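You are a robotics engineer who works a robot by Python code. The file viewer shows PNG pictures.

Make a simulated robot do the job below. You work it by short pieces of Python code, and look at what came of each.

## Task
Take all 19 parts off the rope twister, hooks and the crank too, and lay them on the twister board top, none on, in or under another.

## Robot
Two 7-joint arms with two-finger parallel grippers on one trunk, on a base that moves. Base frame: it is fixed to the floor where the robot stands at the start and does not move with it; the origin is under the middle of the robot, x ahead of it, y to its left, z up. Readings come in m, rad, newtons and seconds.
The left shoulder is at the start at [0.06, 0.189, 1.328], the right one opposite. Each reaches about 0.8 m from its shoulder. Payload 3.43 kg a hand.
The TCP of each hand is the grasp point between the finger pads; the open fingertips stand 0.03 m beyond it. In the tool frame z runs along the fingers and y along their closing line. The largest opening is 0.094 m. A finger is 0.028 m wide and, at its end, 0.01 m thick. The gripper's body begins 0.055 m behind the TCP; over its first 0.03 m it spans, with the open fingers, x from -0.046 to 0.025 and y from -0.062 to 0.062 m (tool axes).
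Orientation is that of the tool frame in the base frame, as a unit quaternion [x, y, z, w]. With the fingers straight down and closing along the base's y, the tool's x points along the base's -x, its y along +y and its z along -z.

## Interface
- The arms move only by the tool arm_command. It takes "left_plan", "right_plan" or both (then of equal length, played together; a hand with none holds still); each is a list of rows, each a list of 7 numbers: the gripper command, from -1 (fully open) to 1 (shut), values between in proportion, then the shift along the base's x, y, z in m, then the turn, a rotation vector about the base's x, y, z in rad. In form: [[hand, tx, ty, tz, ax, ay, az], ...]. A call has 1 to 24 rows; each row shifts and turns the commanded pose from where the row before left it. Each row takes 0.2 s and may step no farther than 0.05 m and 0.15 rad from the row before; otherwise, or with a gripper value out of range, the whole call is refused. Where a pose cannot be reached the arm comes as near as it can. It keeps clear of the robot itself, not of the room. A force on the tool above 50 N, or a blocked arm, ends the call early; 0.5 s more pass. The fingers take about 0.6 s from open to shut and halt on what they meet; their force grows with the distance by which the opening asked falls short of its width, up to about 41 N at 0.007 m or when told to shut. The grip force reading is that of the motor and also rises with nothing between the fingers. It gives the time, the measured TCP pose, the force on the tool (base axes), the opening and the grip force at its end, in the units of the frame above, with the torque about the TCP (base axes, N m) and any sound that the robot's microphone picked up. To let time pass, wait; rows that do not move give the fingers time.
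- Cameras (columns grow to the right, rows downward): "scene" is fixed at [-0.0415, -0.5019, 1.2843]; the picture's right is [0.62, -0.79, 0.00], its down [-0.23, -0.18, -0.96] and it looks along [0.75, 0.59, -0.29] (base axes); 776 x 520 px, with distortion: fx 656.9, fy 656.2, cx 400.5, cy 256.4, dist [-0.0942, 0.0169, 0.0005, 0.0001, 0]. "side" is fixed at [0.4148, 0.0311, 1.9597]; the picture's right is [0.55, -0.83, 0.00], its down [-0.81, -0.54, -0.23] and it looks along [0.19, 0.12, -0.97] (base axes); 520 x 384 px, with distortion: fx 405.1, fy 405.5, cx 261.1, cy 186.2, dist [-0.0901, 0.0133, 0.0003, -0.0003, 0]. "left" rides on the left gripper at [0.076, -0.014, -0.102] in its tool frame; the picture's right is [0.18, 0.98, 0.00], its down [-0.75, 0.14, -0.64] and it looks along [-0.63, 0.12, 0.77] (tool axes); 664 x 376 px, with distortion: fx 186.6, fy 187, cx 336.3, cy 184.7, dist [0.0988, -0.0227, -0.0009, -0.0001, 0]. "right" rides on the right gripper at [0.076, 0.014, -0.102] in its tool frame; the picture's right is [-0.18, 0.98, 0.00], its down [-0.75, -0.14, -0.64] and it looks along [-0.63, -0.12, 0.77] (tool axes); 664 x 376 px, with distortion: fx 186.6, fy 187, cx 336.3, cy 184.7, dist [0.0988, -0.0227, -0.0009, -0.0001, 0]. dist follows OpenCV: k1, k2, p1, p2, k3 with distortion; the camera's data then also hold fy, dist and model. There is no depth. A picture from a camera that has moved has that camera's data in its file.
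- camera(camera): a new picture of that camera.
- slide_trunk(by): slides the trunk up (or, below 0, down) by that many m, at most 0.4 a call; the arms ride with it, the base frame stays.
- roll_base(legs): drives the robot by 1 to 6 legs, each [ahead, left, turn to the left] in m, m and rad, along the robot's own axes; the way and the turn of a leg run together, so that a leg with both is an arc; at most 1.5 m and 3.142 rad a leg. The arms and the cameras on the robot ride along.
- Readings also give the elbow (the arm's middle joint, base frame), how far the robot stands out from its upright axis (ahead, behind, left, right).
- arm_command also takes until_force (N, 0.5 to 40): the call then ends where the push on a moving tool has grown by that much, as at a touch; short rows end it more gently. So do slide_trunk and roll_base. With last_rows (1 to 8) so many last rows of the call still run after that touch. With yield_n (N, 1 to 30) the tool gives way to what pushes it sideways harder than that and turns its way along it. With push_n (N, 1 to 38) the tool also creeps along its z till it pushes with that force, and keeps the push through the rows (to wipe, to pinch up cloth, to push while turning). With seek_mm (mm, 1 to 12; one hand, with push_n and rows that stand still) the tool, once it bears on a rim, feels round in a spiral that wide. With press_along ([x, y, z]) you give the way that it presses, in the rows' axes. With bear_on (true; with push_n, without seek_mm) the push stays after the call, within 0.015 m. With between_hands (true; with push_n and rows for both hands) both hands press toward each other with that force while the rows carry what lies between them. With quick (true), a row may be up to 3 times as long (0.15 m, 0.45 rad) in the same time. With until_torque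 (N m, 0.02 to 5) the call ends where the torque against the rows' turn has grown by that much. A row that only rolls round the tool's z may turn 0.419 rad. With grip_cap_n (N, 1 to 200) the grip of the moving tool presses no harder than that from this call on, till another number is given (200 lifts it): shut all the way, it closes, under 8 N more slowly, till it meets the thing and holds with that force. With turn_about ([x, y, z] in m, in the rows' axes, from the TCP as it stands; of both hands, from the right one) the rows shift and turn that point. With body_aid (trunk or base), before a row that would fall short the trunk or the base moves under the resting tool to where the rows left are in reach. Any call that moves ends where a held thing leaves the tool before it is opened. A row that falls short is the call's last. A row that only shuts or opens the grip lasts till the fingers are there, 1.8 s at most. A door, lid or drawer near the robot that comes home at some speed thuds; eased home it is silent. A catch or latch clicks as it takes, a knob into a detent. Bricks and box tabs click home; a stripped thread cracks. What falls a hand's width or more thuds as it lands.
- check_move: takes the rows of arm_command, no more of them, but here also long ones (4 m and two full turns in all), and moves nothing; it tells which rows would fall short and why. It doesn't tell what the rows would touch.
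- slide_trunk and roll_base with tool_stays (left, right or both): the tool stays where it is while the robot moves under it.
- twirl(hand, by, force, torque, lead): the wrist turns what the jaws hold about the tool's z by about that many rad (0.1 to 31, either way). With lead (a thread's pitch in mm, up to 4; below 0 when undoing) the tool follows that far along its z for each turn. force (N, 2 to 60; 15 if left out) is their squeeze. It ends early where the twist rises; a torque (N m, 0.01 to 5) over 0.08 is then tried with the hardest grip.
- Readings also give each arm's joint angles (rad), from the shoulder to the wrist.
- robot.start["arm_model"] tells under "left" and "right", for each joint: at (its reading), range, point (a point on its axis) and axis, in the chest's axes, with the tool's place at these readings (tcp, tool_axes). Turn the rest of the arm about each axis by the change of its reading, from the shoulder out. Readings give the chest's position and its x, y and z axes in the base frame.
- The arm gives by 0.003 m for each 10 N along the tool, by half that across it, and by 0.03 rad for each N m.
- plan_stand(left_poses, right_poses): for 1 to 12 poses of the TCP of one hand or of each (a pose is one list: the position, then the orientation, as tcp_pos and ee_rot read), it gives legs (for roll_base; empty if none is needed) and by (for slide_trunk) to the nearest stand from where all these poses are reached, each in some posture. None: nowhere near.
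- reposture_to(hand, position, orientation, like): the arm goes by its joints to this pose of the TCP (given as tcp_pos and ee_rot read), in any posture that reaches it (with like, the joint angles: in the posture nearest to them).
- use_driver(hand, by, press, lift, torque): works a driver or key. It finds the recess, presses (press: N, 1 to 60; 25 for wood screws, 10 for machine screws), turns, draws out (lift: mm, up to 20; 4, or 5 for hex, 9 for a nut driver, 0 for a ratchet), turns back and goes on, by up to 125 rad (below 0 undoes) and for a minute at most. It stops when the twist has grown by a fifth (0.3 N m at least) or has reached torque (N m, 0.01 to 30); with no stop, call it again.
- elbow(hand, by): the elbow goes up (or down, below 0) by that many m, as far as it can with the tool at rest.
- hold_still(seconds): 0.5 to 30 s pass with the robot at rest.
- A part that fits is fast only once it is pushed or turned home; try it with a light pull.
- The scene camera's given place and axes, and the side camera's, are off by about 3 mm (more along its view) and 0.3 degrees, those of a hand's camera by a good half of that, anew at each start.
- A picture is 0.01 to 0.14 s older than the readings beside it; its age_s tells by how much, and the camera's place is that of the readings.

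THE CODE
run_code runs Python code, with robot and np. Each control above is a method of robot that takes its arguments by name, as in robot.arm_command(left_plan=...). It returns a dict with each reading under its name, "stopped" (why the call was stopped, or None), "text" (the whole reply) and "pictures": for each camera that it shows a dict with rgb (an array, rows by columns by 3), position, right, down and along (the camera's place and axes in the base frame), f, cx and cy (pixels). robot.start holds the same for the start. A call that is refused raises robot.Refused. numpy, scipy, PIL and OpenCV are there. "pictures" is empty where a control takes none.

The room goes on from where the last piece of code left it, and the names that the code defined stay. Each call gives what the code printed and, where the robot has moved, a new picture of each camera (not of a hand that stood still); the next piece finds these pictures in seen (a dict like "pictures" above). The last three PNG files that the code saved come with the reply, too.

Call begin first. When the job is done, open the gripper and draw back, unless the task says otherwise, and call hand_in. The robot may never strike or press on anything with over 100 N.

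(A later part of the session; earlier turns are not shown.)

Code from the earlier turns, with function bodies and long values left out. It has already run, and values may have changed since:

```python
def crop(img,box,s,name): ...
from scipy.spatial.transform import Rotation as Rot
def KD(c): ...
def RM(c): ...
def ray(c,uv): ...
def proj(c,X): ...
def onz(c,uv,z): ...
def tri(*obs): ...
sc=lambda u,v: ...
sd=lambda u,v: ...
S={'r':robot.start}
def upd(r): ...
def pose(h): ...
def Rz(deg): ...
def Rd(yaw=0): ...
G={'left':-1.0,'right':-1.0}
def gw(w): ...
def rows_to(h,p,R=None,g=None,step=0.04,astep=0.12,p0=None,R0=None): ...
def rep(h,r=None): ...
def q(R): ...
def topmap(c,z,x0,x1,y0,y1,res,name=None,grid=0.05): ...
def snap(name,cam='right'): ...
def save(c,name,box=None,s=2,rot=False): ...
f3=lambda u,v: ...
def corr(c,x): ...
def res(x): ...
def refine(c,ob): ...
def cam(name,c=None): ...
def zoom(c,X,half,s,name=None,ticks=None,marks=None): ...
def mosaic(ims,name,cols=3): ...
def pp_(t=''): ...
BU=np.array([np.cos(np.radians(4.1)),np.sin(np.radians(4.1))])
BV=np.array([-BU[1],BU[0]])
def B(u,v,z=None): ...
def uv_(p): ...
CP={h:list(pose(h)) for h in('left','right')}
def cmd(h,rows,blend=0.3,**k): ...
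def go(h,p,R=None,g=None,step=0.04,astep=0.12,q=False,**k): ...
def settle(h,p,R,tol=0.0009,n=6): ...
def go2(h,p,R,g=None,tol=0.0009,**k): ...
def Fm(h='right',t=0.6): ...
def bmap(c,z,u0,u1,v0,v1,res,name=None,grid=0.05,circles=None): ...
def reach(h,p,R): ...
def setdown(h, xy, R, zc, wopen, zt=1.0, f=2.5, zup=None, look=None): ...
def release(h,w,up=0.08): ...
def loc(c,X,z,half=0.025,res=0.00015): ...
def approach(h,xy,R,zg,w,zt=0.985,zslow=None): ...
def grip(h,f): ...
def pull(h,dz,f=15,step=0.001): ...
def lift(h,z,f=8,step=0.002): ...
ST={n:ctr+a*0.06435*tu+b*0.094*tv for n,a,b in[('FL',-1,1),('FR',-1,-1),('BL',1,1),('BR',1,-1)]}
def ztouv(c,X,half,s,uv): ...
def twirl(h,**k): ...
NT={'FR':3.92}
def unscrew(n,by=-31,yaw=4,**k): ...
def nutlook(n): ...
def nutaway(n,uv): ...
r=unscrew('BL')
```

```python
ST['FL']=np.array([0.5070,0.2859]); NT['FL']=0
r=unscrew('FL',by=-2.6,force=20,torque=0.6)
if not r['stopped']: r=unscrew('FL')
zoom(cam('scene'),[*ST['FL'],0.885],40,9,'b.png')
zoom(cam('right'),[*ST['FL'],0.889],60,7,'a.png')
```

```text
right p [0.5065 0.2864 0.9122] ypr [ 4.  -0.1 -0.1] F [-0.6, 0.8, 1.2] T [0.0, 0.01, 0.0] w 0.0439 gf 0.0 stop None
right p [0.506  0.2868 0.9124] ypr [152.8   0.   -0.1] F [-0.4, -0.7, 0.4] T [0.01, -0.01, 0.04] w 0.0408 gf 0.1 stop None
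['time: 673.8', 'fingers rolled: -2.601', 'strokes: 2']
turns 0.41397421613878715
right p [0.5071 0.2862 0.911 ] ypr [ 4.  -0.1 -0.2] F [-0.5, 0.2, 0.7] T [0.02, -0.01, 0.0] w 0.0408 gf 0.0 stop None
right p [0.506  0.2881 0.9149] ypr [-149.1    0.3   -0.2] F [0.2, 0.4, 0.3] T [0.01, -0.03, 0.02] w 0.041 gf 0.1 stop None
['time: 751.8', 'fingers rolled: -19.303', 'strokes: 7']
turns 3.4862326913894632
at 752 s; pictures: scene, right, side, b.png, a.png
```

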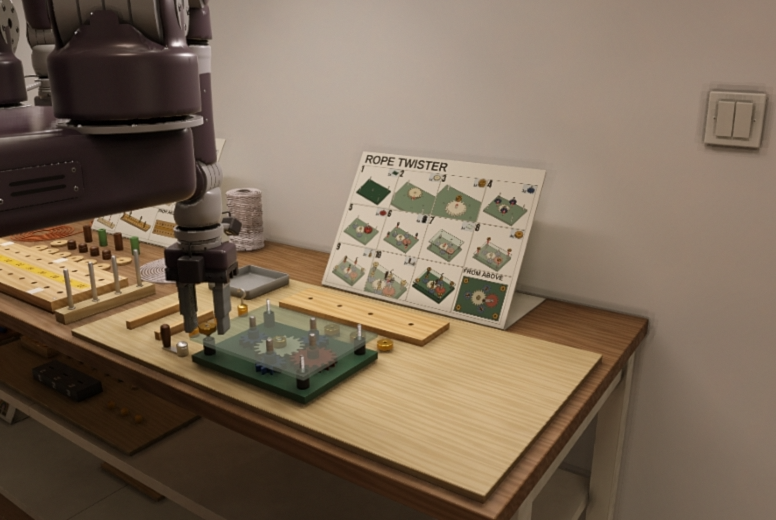

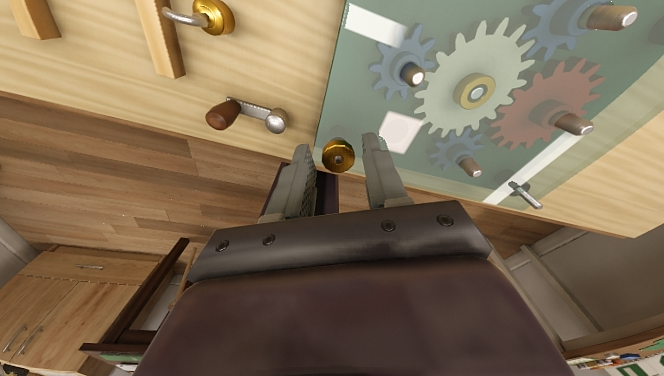

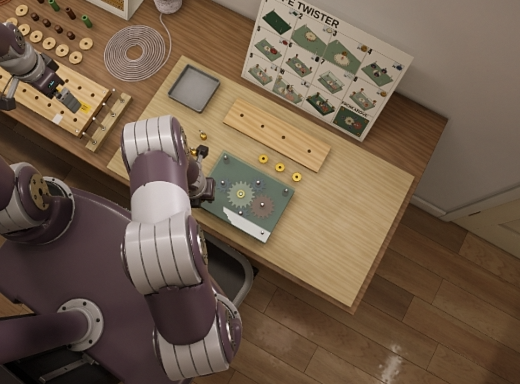

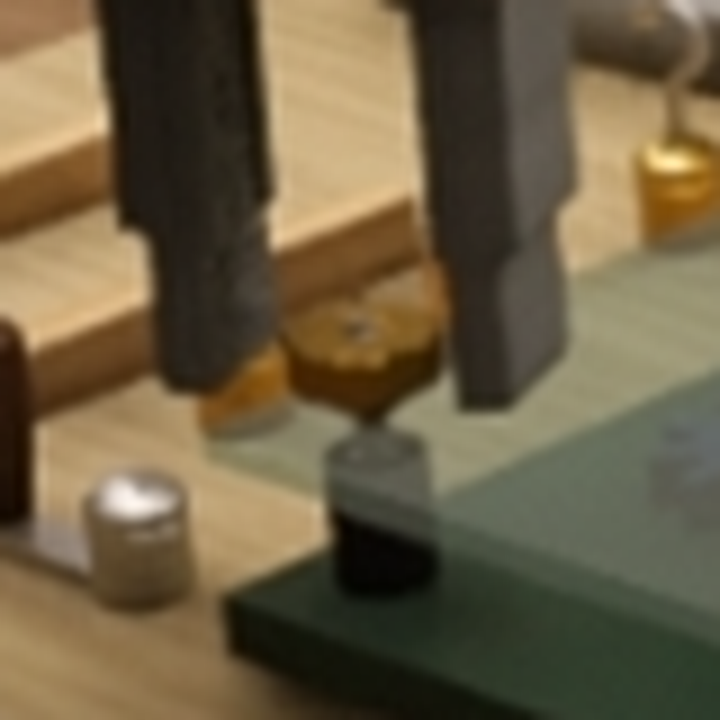

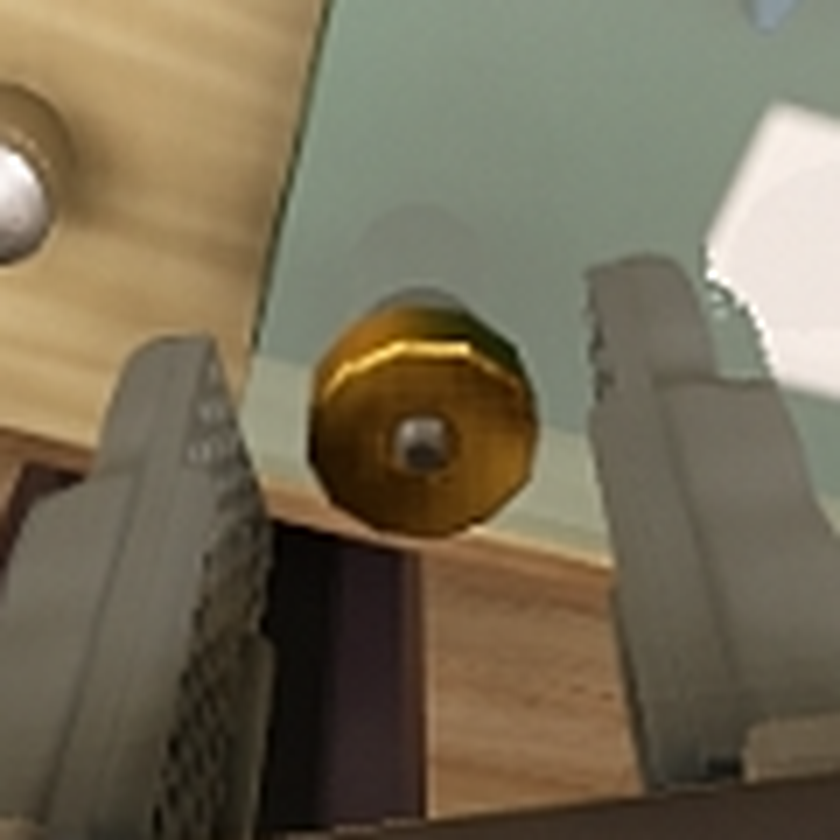

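```python
r=unscrew('FL')
if r['stopped'] and 'come off' in r['stopped']: nutaway('FL',(0.242,0.465))
```

```text
right p [0.5063 0.2857 0.9152] ypr [ 4.  -0.  -0.1] F [0.1, 0.2, 0.2] T [0.0, -0.01, 0.05] w 0.041 gf 0.0 stop None
right p [0.507  0.2859 0.9212] ypr [-45.8  -0.2  -0.2] F [0.4, 0.1, -1.0] T [-0.03, -0.04, -0.01] w 0.0259 gf 12.4 stop it has come off its thread and is still held
['time: 769.0', 'fingers rolled: -5.411', 'strokes: 2', 'stopped: it has come off its thread and is still held']
turns 4.347445487824287
right p [0.5072 0.2862 0.9213] ypr [-45.8  -0.   -0.3] F [-0.3, -1.6, -0.5] T [-0.03, -0.02, 0.02] w 0.026 gf 15.6 stop None
right p [0.5076 0.2869 0.9453] ypr [-45.8  -0.2  -0.2] F [-0.1, 0.4, -1.5] T [-0.01, 0.02, 0.01] w 0.026 gf 15.6 stop None
  NOTE: off from commanded by [-0.0011 -0.0006 -0.0159]
  >> right hand out of reach, approached as far as the arm can: row 11 (row 11: joint 5, 7 at its end (1 is at the shoulder); short by 0.002 m and 0.122 rad)
  NOTE: off from commanded by [-0.0003  0.0005 -0.0111]
  NOTE: off from commanded by [-0.1429  0.0121 -0.0076]
  >> right hand out of reach, approached as far as the arm can: row 3 (row 3: joint 5 at its end (1 is at the shoulder); short by 0.022 m and 0.105 rad)
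  NOTE: off from commanded by [-0.1195  0.0064  0.0286]
  >> right hand out of reach, approached as far as the arm can: row 3 (row 3: joint 5 at its end (1 is at the shoulder); short by 0.011 m and 0.0 rad)
right p [0.5779 0.2775 0.9242] ypr [8.  0.4 0.3] F [-1.7, -0.8, 3.2] T [-0.07, 0.08, -0.02] w 0.026 gf 16.0 stop stopped in row 1 (right hand): the force on the tool changed by as much as was asked; the commanded pose now lies on the row's line, as far along as the tool got
Traceback (most recent call last):
  File "code40", line 3, in <module>
    if r['stopped'] and 'come off' in r['stopped']: nutaway('FL',(0.242,0.465))
                                                    ~~~~~~~^^^^^^^^^^^^^^^^^^^^
  File "code37", line 9, in nutaway
    r=setdown('right',B(*uv),Rd(4),0.866,0.03,zt=0.98); assert r['stopped']
  File "code19", line 9, in setdown
    r=go(h,(*xy,zc+0.006),R,q=True,step=0.005,until_force=4); assert not r['stopped']
                                                                     ^^^^^^^^^^^^^^^^
AssertionError
at 779 s; pictures: scene, right, side, b.png
```

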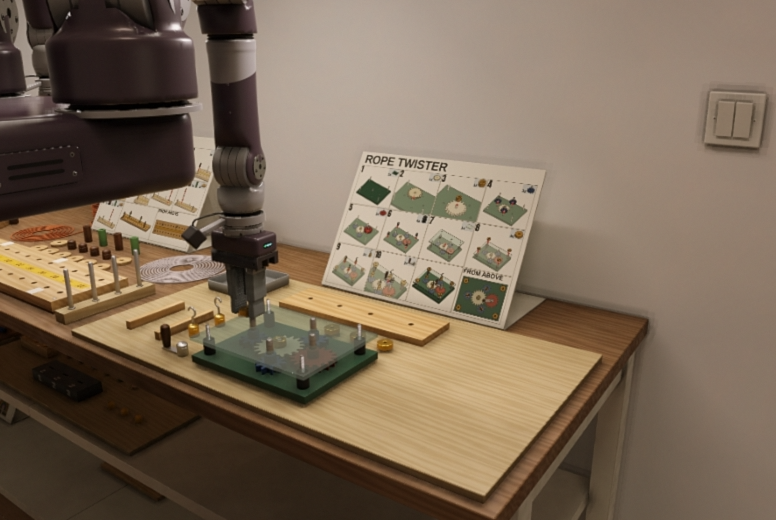

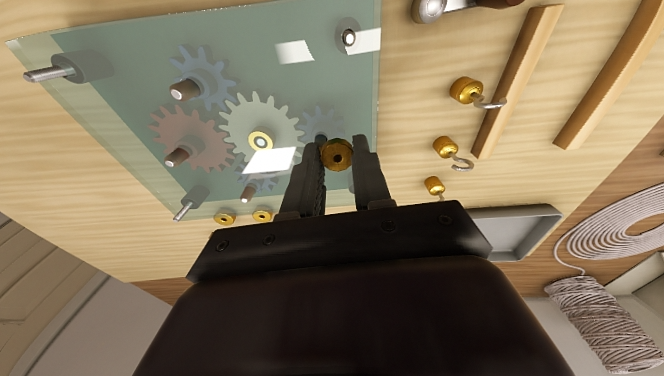

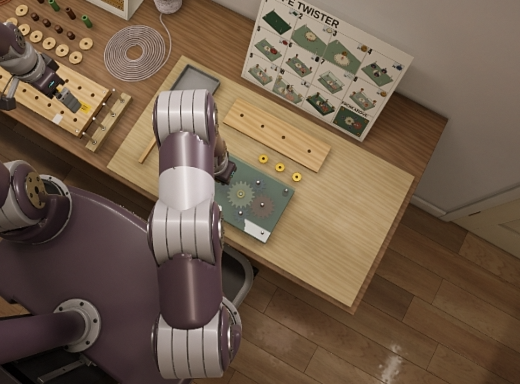

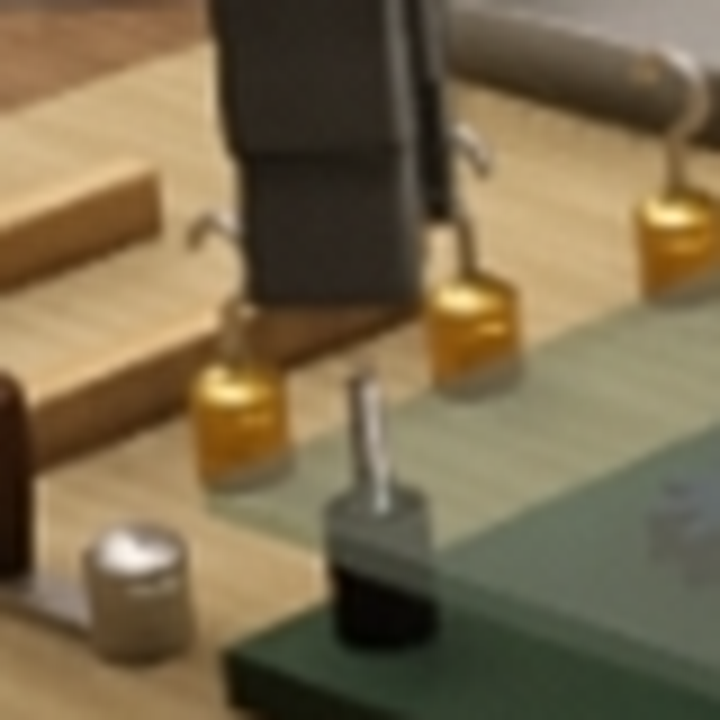

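```python
print(S['r']['text'])
_cmd0=cmd
def cmd(h,rows,allow_short=False,**k):
    for i in range(0,len(rows),24):
        r=_cmd0(h,rows[i:i+24],**k)
        if ('out of reach' in r['text']) and not allow_short:
            CP[h]=list(pose(h)); raise RuntimeError('fell short')
        if r['stopped']: break
    return r
print(robot.check_move(right_plan=[[1,0,0,0.03,0,0,0],[1,0,0,0.04,0,0,0]])['text'])
```

```text
time: 779.2
left_tcp_pos: [0.5, 0.6604, 1.122]
left_ee_rot: [0.001, 1.0, -0.001, 0.0]
left_ft_force: [-0.3, 0.0, 1.4]
left_wrist_torque: [-0.01, 0.0, -0.01]
left_grip_width: 0.0939
left_grasp_force: 0.0
left_joint angles: [0.803, 0.239, 0.644, 1.937, 0.002, 0.321, -0.805]
left_elbow: [0.4192, 0.571, 1.5733]
right_tcp_pos: [0.5779, 0.2775, 0.9242]
right_ee_rot: [-0.07, 0.998, 0.003, -0.003]
right_ft_force: [-1.7, -0.8, 3.2]
right_wrist_torque: [-0.07, 0.08, -0.02]
right_grip_width: 0.026
right_grasp_force: 16.0
right_joint angles: [-0.628, 1.264, 0.061, 1.785, -2.871, -0.031, -2.923]
right_elbow: [0.542, 0.2481, 1.3983]
right joints allow a turn about the tool's z of: [6.283, 0.0]
trunk travel left (down, up): [-0.918, 0.072]
robot x, y, heading: [0.2266, 0.2525, -0.002]
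stands out: [0.409, 0.263, 0.469, 0.279]
chest position: [0.2322, 0.2547, 1.3449]
chest axes: [[1.0, -0.0003, -0.0011], [0.0003, 1.0, -0.0014], [0.0011, 0.0014, 1.0]]
stopped in row 1 (right hand): the force on the tool changed by as much as was asked; the commanded pose now lies on the row's line, as far along as the tool got
right hand would fall short: row 2 (row 2: joint 5 at its end (1 is at the shoulder); short by 0.038 m and 0.0 rad; another posture of the arm reaches the last pose; with body_aid the robot looks for a place from which the rows are in reach)
at 779 s; pictures: scene, side
```

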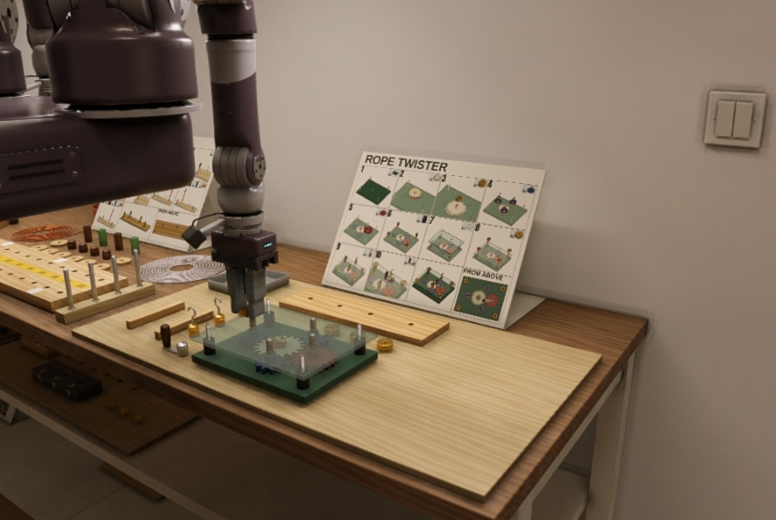

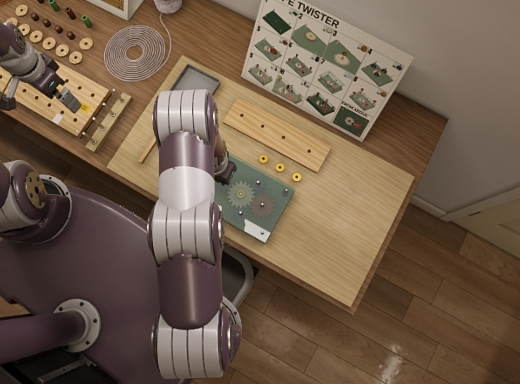

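```python
CP['right']=list(pose('right'))
r=cmd('right',[[1,0,0,0.004,0,0,0]]*5); rep('right')
r=upd(robot.slide_trunk(by=0.06)); CP={h:list(pose(h)) for h in CP}; rep('right')
r=cmd('right',[[1,0,0,0,0,0,-0.14]]*10); rep('right'); print(r['right_joint angles'])
r=cmd('right',[[1,0,0,0,0,0,-0.14]]*10); rep('right'); print(r['right_joint angles'])
print(r['text'])
```

```text
right p [0.5798 0.2785 0.942 ] ypr [8.  0.2 0.6] F [0.3, 0.1, 0.0] T [-0.02, -0.01, 0.03] w 0.026 gf 15.8 stop None
right p [0.5793 0.2782 1.0019] ypr [8.  0.1 0.4] F [-0.7, 1.2, -0.8] T [0.0, -0.01, 0.02] w 0.026 gf 16.0 stop None
  >> right hand out of reach, approached as far as the arm can: row 9 (row 9: joint 5 at its end (1 is at the shoulder); short by 0.001 m and 0.14 rad)
Traceback (most recent call last):
  File "code42", line 5, in <module>
    r=cmd('right',[[1,0,0,0,0,0,-0.14]]*10); rep('right'); print(r['right_joint angles'])
  File "code41", line 8, in cmd
    CP[h]=list(pose(h)); raise RuntimeError('fell short')
                         ^^^^^^^^^^^^^^^^^^^^^^^^^^^^^^^^
RuntimeError: fell short
at 784 s; pictures: scene, right, left, side
```

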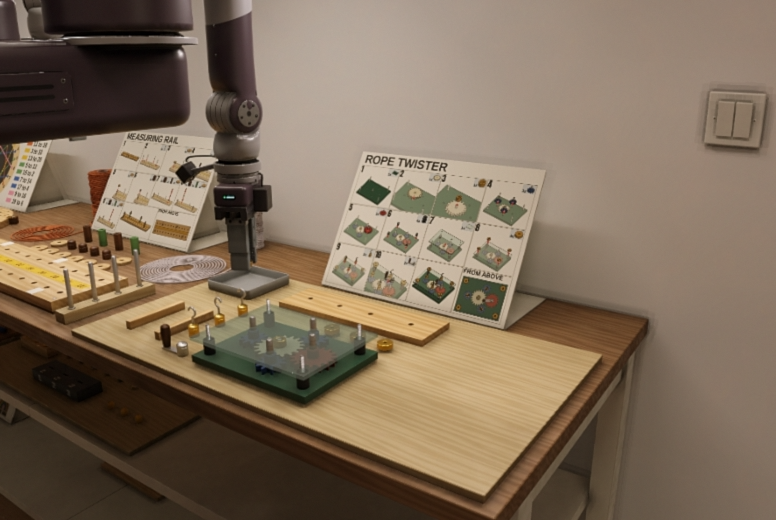

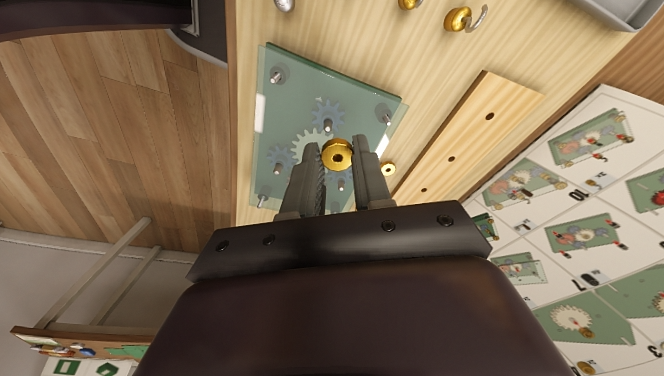

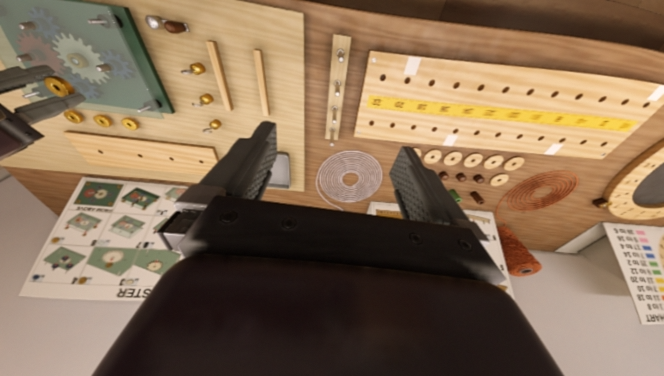

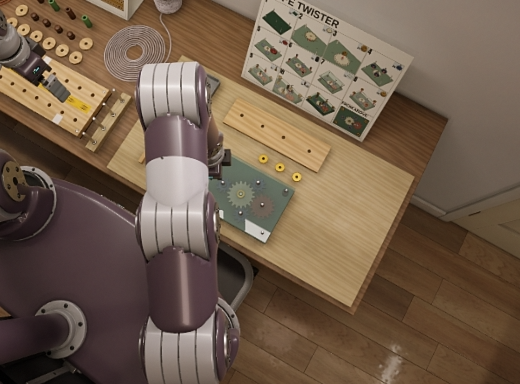

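```python
rep('right'); print(S['r']['right_joint angles'],S['r']['chest position'])
r=upd(robot.reposture_to(hand='right',position=[0.58,0.24,1.05],orientation=q(Rd(4)),like=[-0.55,0.8,0.45,1.55,0,0.35,0.48]))
CP={h:list(pose(h)) for h in CP}; rep('right'); print(r['text'])
```

```text
right p [0.5785 0.2776 1.0017] ypr [-56.2  -0.5   0.7] F [0.8, 0.0, -0.7] T [-0.05, 0.03, 0.02] w 0.026 gf 16.0 stop None
[-0.632, 1.318, -0.164, 1.967, -2.459, -0.007, -2.211] [0.2313, 0.2555, 1.4041]
Traceback (most recent call last):
  File "code43", line 3, in <module>
    r=upd(robot.reposture_to(hand='right',position=[0.58,0.24,1.05],orientation=q(Rd(4)),like=[-0.55,0.8,0.45,1.55,0,0.35,0.48]))
          ~~~~~~~~~~~~~~~~~~^^^^^^^^^^^^^^^^^^^^^^^^^^^^^^^^^^^^^^^^^^^^^^^^^^^^^^^^^^^^^^^^^^^^^^^^^^^^^^^^^^^^^^^^^^^^^^^^^^^^
Refused: it found no way there; nothing moved
at 784 s; pictures: scene, side
```

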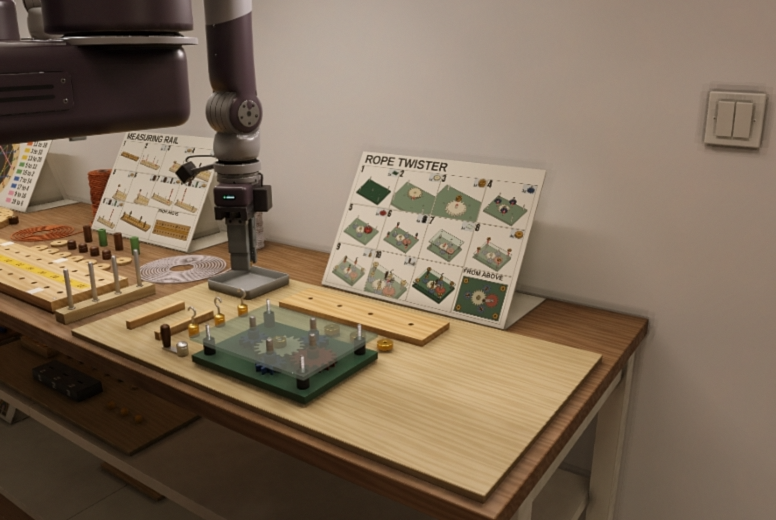

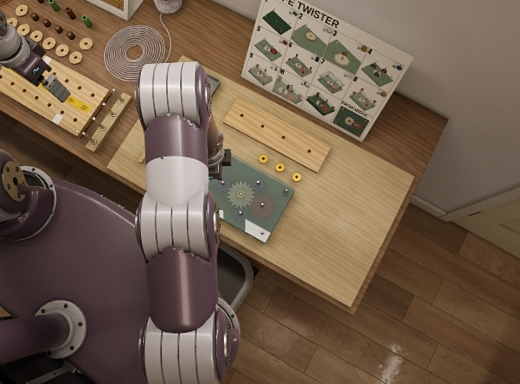

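```python
CP={h:list(pose(h)) for h in CP}
for i in range(9):
    ax=CP['right'][1].apply([0,0,1])*0.14
    r=cmd('right',[[1,0,0,0,*ax]]*4,allow_short=True)
    if 'out of reach' in r['text']: CP['right']=list(pose('right'))
    j=r['right_joint angles']; print(j,pose('right')[0])
    if j[4]+j[6]>-0.6 or abs(pose('right')[0][2]-1.0)>0.02: break
rep('right')
```

```text
[-0.632, 1.321, -0.173, 1.972, -2.189, -0.007, -1.923] [0.5788 0.2777 1.002 ]
[-0.63, 1.321, -0.171, 1.972, -1.915, -0.005, -1.641] [0.5782 0.2768 1.002 ]
[-0.632, 1.325, -0.18, 1.976, -1.639, -0.005, -1.353] [0.5793 0.2786 1.0032]
[-0.628, 1.323, -0.178, 1.977, -1.367, -0.01, -1.07] [0.5793 0.2783 1.0036]
[-0.632, 1.323, -0.171, 1.972, -1.089, -0.009, -0.778] [0.5779 0.2765 1.0012]
[-0.628, 1.323, -0.18, 1.983, -0.833, -0.014, -0.483] [0.5781 0.2777 1.0019]
[-0.632, 1.33, -0.195, 1.993, -0.607, -0.012, -0.143] [0.5783 0.2779 1.0022]
[-0.632, 1.333, -0.202, 1.998, -0.447, -0.016, 0.255] [0.578  0.2778 1.0023]
right p [0.578  0.2778 1.0023] ypr [47.3 -1.   1.2] F [0.4, 0.1, -0.4] T [-0.03, 0.02, 0.0] w 0.026 gf 16.3 stop None
at 794 s; pictures: scene, right, side
```

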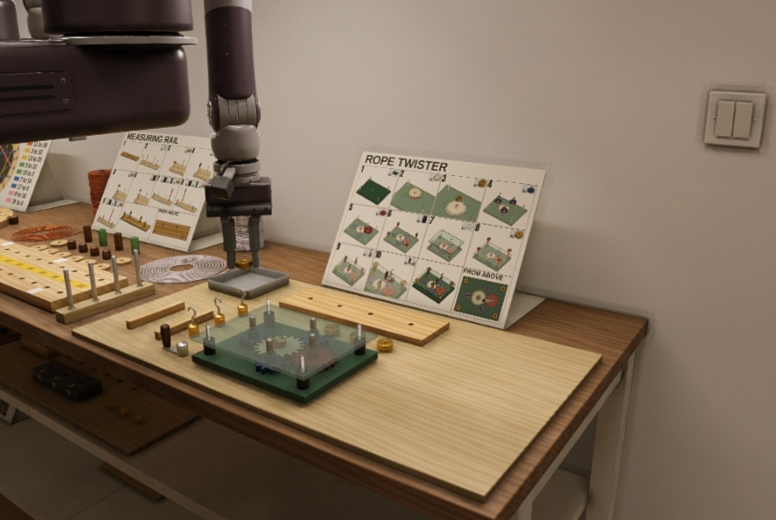

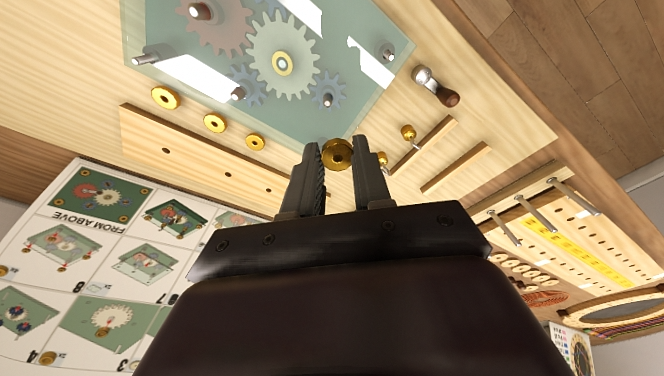

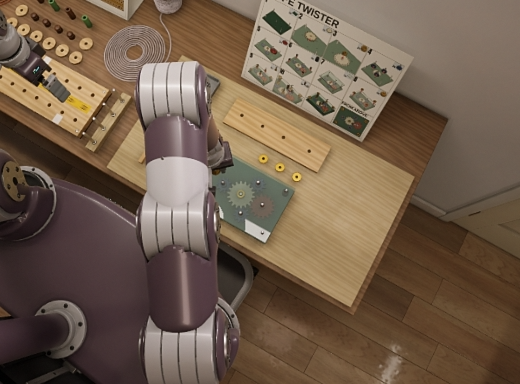

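```python
go('right',(0.60,0.27,1.0),Rd(4)); print(S['r']['right_joint angles'])
r=upd(robot.slide_trunk(by=-0.075,tool_stays='right')); CP={h:list(pose(h)) for h in CP}; rep('right'); print(r['right_joint angles'],r['chest position'])
go('right',(*B(0.242,0.465),0.98),Rd(4),step=0.02); print(S['r']['right_joint angles'])
r=setdown('right',B(0.242,0.465),Rd(4),0.866,0.03,zt=0.98); assert r['stopped']
release('right',0.036,up=0.11)
zoom(cam('right'),B(0.242,0.4,0.84),110,4,'c.png')
print(S['r']['right_joint angles'])
```

```text
NOTE: off from commanded by [-0.0094  0.0009  0.0011]
  >> right hand out of reach, approached as far as the arm can: row 4 (row 4: joint 5, 7 at its end (1 is at the shoulder); short by 0.001 m and 0.052 rad)
Traceback (most recent call last):
  File "code45", line 2, in <module>
    go('right',(0.60,0.27,1.0),Rd(4)); print(S['r']['right_joint angles'])
    ~~^^^^^^^^^^^^^^^^^^^^^^^^^^^^^^^
  File "code15", line 25, in go
    r=cmd(h,rows,**k)
  File "code41", line 8, in cmd
    CP[h]=list(pose(h)); raise RuntimeError('fell short')
                         ^^^^^^^^^^^^^^^^^^^^^^^^^^^^^^^^
RuntimeError: fell short
at 796 s; pictures: scene, right, side
```

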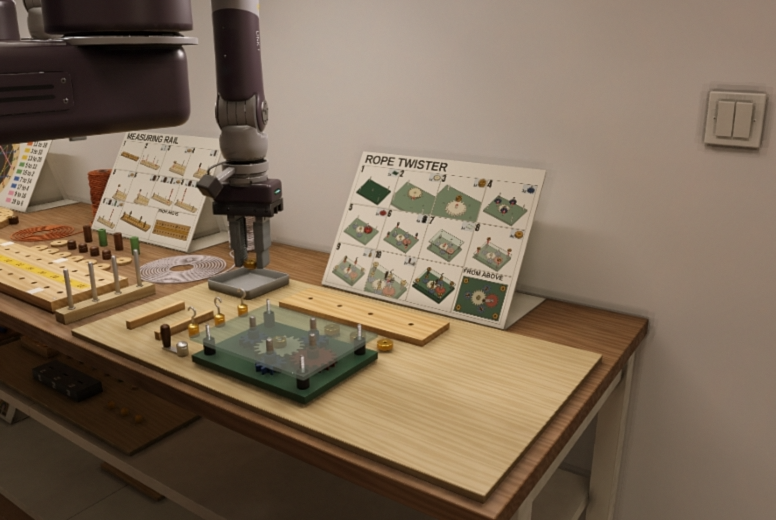

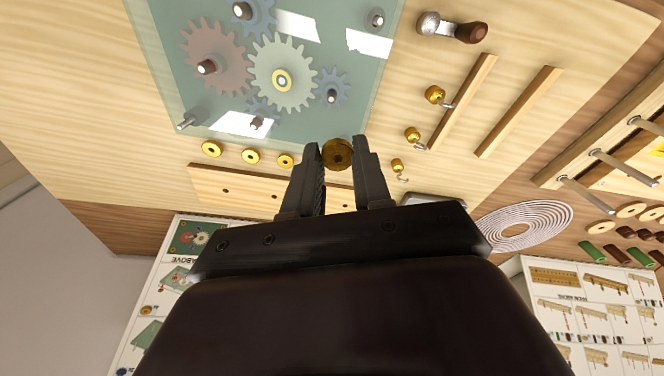

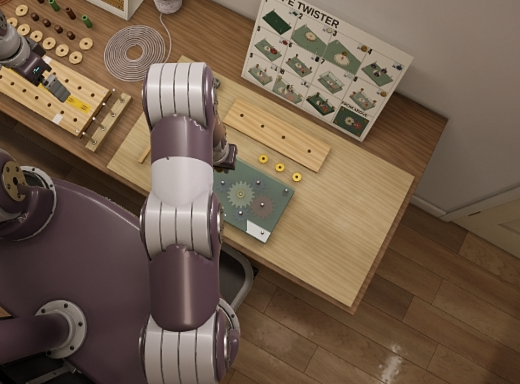

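```python
rep('right'); print(S['r']['right_joint angles'],S['r']['right_elbow'])
r=upd(robot.elbow(hand='right',by=0.04)); CP={h:list(pose(h)) for h in CP}; rep('right'); print(r['text'])
print(reach('right',(*B(0.242,0.465),0.98),Rd(4)))
```

```text
right p [0.5906 0.2709 1.0011] ypr [25.5 -0.7  0.4] F [-0.1, -0.8, -0.2] T [0.02, -0.03, 0.0] w 0.026 gf 16.7 stop None
[-0.606, 1.349, -0.213, 1.963, -0.033, 0.028, 0.192] [0.5482, 0.2438, 1.4756]
right p [0.5904 0.271  1.0013] ypr [25.7 -0.8  0.4] F [-0.3, -0.2, -0.4] T [-0.02, 0.01, -0.02] w 0.026 gf 15.8 stop None
time: 796.6
left_tcp_pos: [0.5001, 0.6598, 1.1824]
left_ee_rot: [0.001, 1.0, -0.001, 0.0]
left_ft_force: [0.2, 0.0, 0.6]
left_wrist_torque: [-0.01, 0.0, 0.0]
left_grip_width: 0.0939
left_grasp_force: 0.0
left_joint angles: [0.803, 0.229, 0.658, 1.929, 0.003, 0.326, -0.805]
left_elbow: [0.4154, 0.572, 1.6304]
right_tcp_pos: [0.5904, 0.271, 1.0013]
right_ee_rot: [-0.222, 0.975, 0.002, 0.008]
right_ft_force: [-0.3, -0.2, -0.4]
right_wrist_torque: [-0.02, 0.01, -0.02]
right_grip_width: 0.026
right_grasp_force: 15.8
right_joint angles: [-0.606, 1.347, -0.213, 1.963, -0.038, 0.026, 0.195]
right_elbow: [0.5482, 0.2438, 1.4756]
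right hand out of reach, approached as far as the arm can: row 1
trunk travel left (down, up): [-0.977, 0.013]
robot x, y, heading: [0.2265, 0.2526, -0.002]
stands out: [0.415, 0.263, 0.469, 0.278]
chest position: [0.2313, 0.2556, 1.4041]
chest axes: [[1.0, -0.0002, -0.0013], [0.0002, 1.0, -0.0015], [0.0013, 0.0015, 1.0]]
every row is in reach
at 797 s; pictures: scene, side
```

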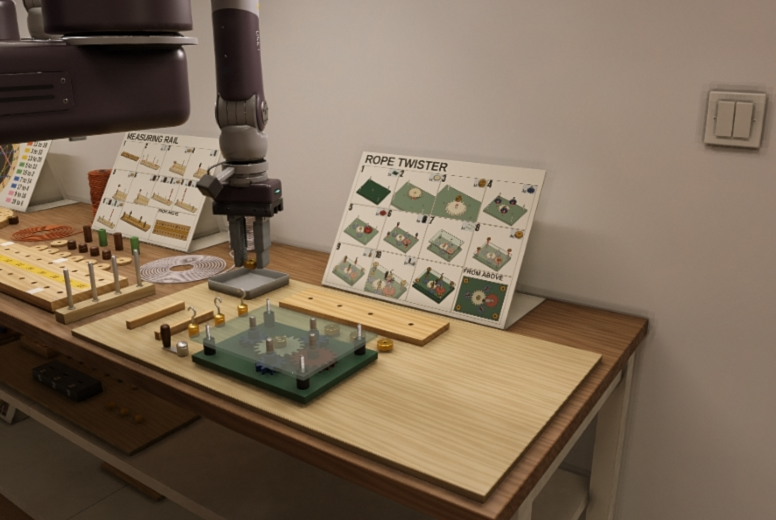

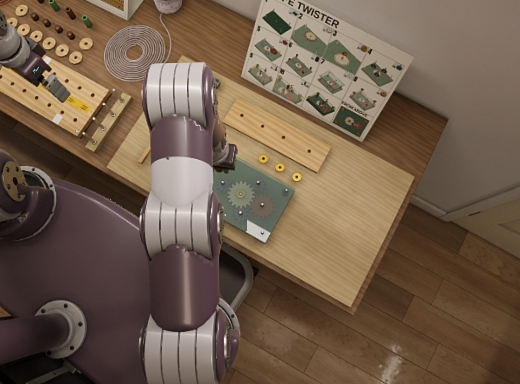

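```python
go('right',(*B(0.242,0.465),0.99),Rd(4),step=0.015); print(S['r']['right_joint angles'])
r=upd(robot.slide_trunk(by=-0.075,tool_stays='right')); CP={h:list(pose(h)) for h in CP}; rep('right'); print(r['right_joint angles'],r['chest position'])
go2('right',(*B(0.242,0.465),0.98),Rd(4),step=0.02); print(S['r']['right_joint angles'])
r=setdown('right',B(0.242,0.465),Rd(4),0.866,0.03,zt=0.98); assert r['stopped']
release('right',0.036,up=0.11)
zoom(cam('right'),B(0.242,0.4,0.84),110,4,'c.png')
print(S['r']['right_joint angles'])
```

```text
right p [0.6977 0.2715 0.9909] ypr [4.4 0.5 0.7] F [0.8, 0.3, 0.3] T [0.0, 0.02, -0.03] w 0.026 gf 16.2 stop None
[-0.463, 1.524, -0.29, 1.513, 0.037, 0.394, 0.353]
right p [0.6976 0.2712 0.9907] ypr [4.4 0.5 0.7] F [-0.1, -0.3, -0.6] T [-0.02, 0.0, -0.02] w 0.026 gf 15.7 stop None
[-0.463, 1.339, -0.332, 1.686, 0.033, 0.449, 0.356] [0.2321, 0.2537, 1.3313]
right p [0.699  0.27   0.9807] ypr [ 3.8 -0.1 -0.1] F [-0.5, -0.4, -0.7] T [0.02, -0.02, -0.04] w 0.026 gf 15.8 stop None
[-0.468, 1.36, -0.323, 1.669, -0.009, 0.435, 0.408]
right p [0.6985 0.2698 0.8668] ypr [ 4.1 -0.2 -0.1] F [-0.8, 0.2, -0.4] T [-0.01, 0.03, -0.01] w 0.026 gf 17.3 stop stopped in row 11 (right hand): the force on the tool changed by as much as was asked; the commanded pose now lies on the row's line, as far along as the tool got
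right p [0.6979 0.2707 0.9783] ypr [ 4.2 -0.2  0.2] F [-0.3, 0.1, -0.5] T [0.01, 0.02, 0.02] w 0.0358 gf 0.1 stop None
[-0.466, 1.326, -0.253, 1.641, 0.005, 0.421, 0.387]
at 813 s; pictures: scene, right, left, side, c.png
```

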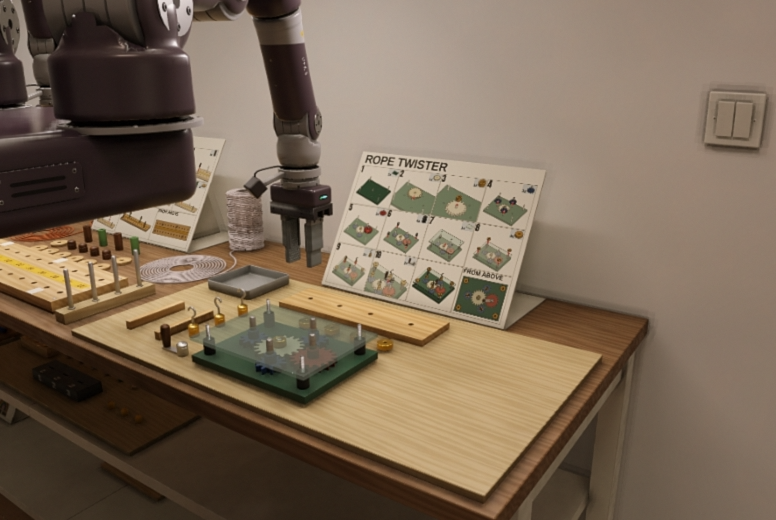

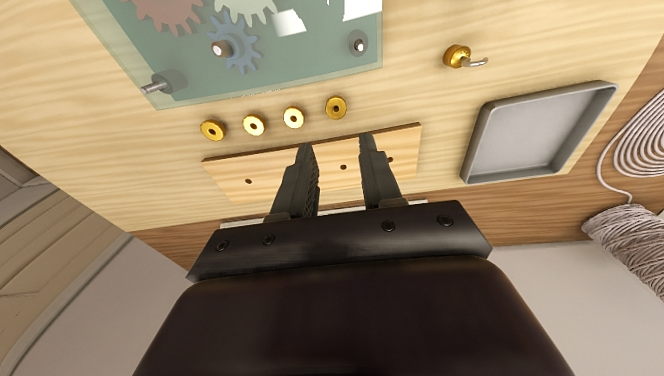

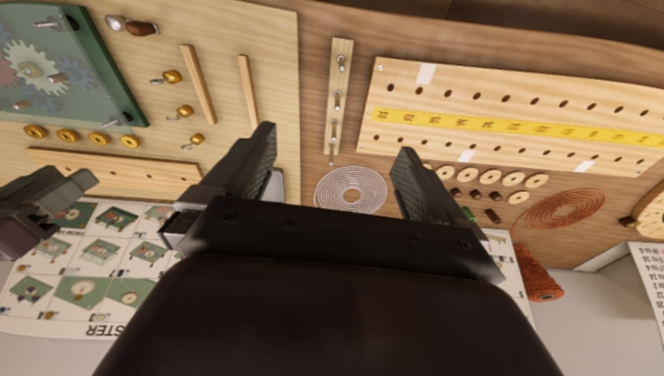

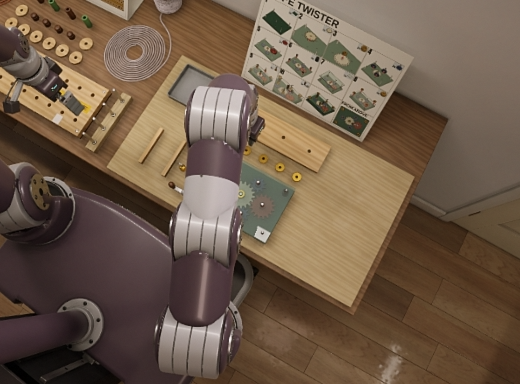

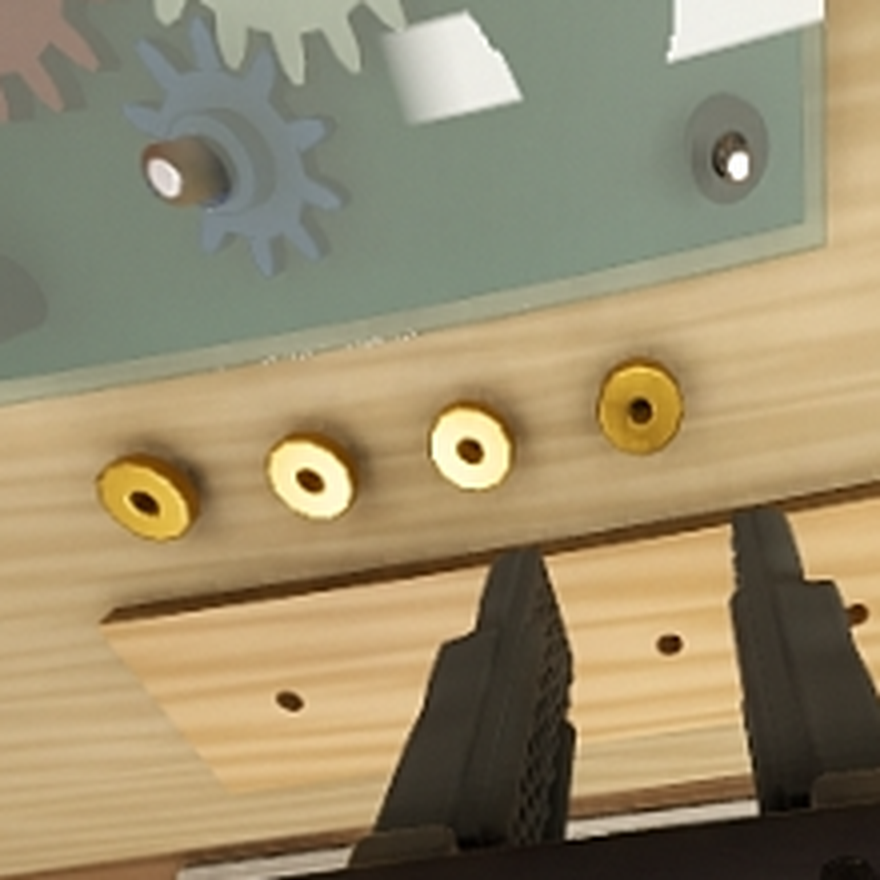

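```python
go2('right',B(0.07,0.40,0.99),Rd(4),g=gw(0.09),step=0.025); print(S['r']['right_joint angles'])
c1=cam('right')
bmap(c1,0.878,-0.06,0.24,0.25,0.55,0.0003,'a.png',grid=0.01)
go2('right',B(0.02,0.2,0.95),Rd(4),step=0.025); print(S['r']['right_joint angles'])
c2=cam('right')
go2('right',B(0.09,0.2,0.93),Rd(4),step=0.025); print(S['r']['right_joint angles'])
c3=cam('right')
mosaic([bmap(c,z,-0.05,0.05,0.12,0.25,0.0003,grid=0.01) for z in(0.8315,0.8195) for c in(c1,c2,c3)],'b.png')
```

```text
right p [0.5305 0.1927 0.9907] ypr [4.1 0.  0.2] F [0.1, -0.4, -0.5] T [-0.01, 0.01, -0.03] w 0.09 gf 0.0 stop None
[-0.485, 1.019, 0.012, 2.307, -0.021, -0.199, 0.435]
right p [ 0.4955 -0.01    0.9506] ypr [ 4.1  0.1 -0. ] F [0.3, -0.2, 0.2] T [0.0, 0.03, 0.04] w 0.09 gf 0.0 stop None
[0.349, 1.11, 0.173, 2.306, 0.002, -0.449, -0.422]
right p [ 0.5655 -0.0037  0.9311] ypr [ 3.9  0.  -0. ] F [0.6, 0.3, 0.3] T [-0.05, 0.0, 0.0] w 0.09 gf 0.1 stop None
[0.248, 1.176, 0.093, 2.094, -0.007, -0.223, -0.305]
at 828 s; pictures: scene, right, side, a.png, b.png
```

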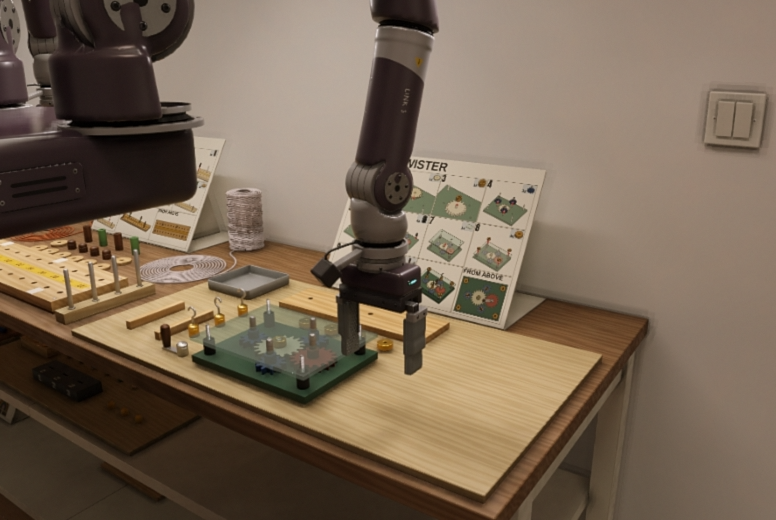

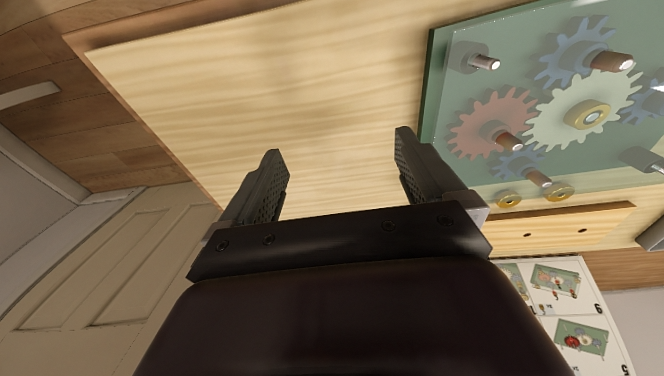

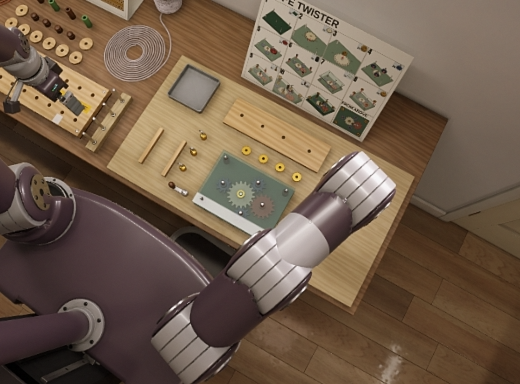

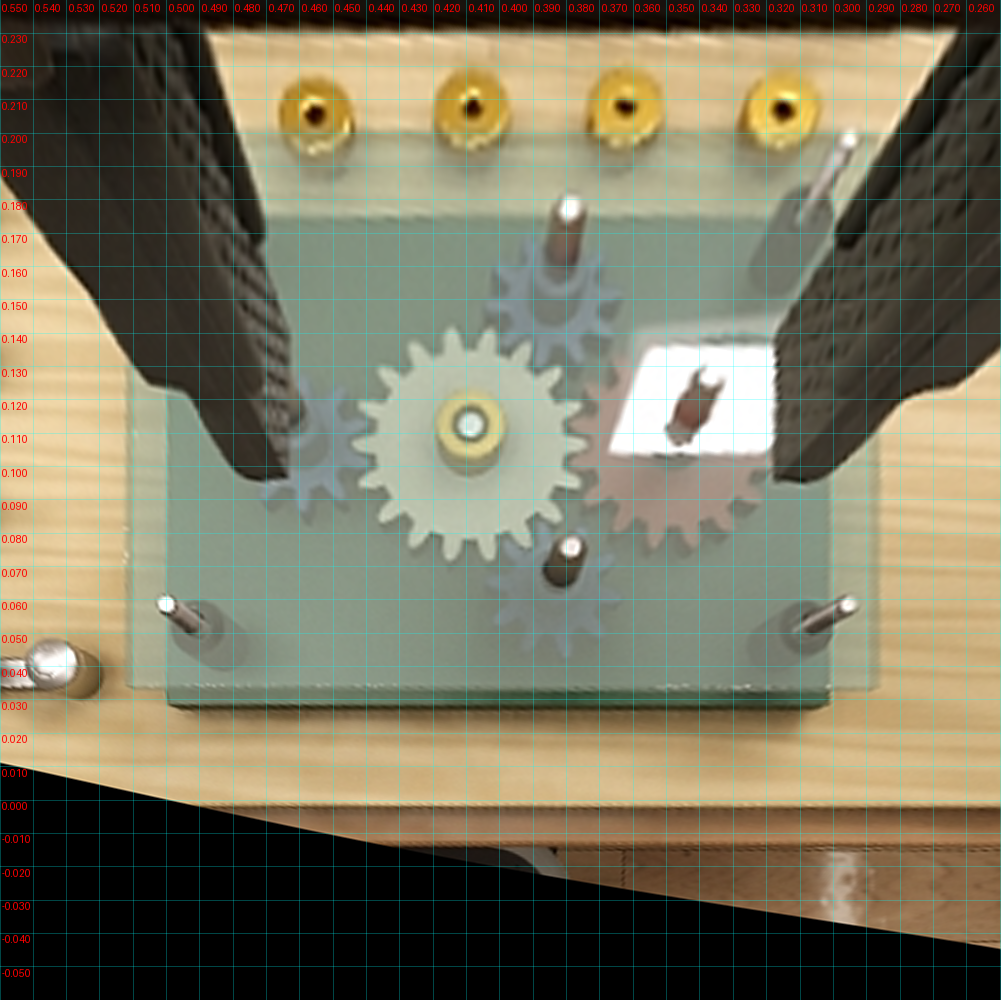

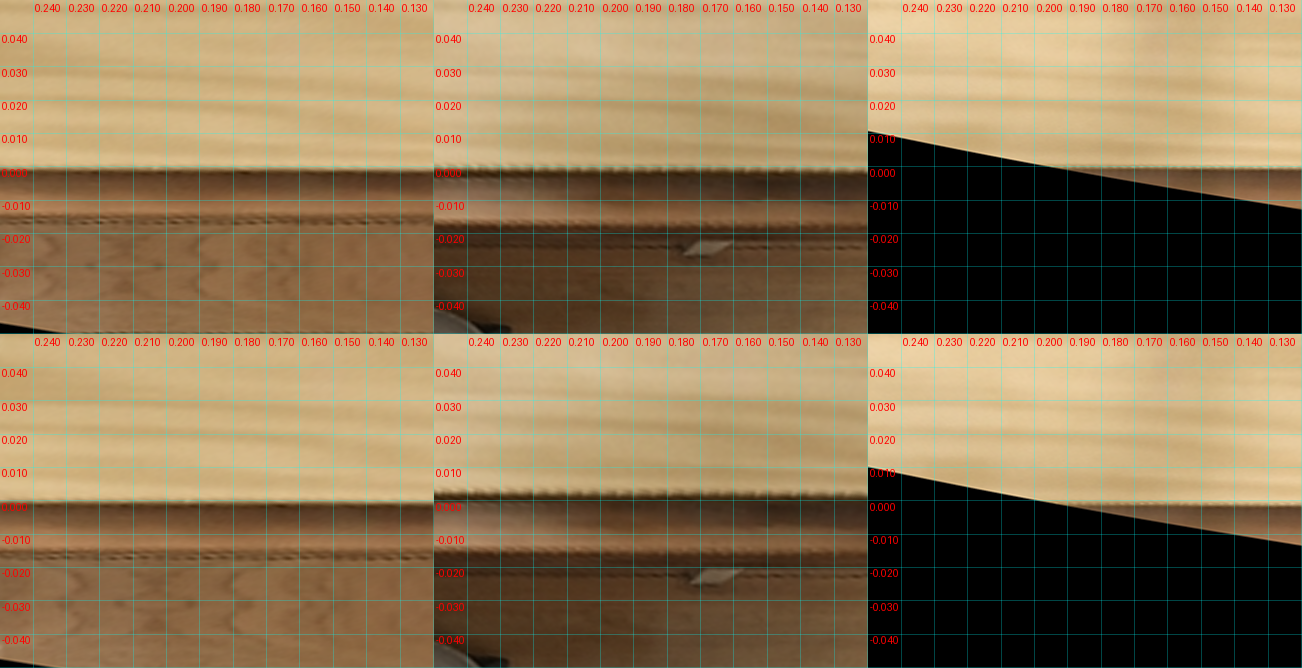

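```python
U3=np.array([*BU,0]);V3=np.array([*BV,0]);Z3=np.array([0,0,1.])
RH=Rot.from_matrix(np.array([V3,Z3,U3]).T)
go('right',(0.56,0.10,1.06),Rd(4),step=0.025)
r=upd(robot.roll_base(legs=[[-0.24,0.02,0]])); CP={h:list(pose(h)) for h in CP}; print(r['stopped'],r['robot x, y, heading'],r['chest position'],r['right_joint angles']); rep('right')
ps=[B(u,v,z).tolist()+q(RH) for u,v,z in[(-0.05,0.425,0.876),(0.03,0.425,0.876),(0.03,0.425,0.93),(-0.03,0.17,0.93),(-0.03,0.17,0.834),(-0.09,0.17,0.834)]]
print(robot.plan_stand(right_poses=ps)['text'])
```

```text
right p [0.5596 0.1017 1.06  ] ypr [ 3.8  0.  -0. ] F [-0.6, 0.3, 0.0] T [-0.01, -0.04, 0.0] w 0.09 gf 0.1 stop None
None [-0.0133, 0.2732, -0.003] [-0.0133, 0.2756, 1.3318] [-0.131, 0.745, 0.042, 2.384, -0.017, -0.031, 0.082]
right p [0.3159 0.1215 1.0591] ypr [ 3.9 -0.1  0. ] F [0.2, 0.3, -0.2] T [-0.03, -0.01, 0.0] w 0.09 gf 0.0 stop None
legs: []
by: -0.1
at 832 s; pictures: scene, right, left, side
```

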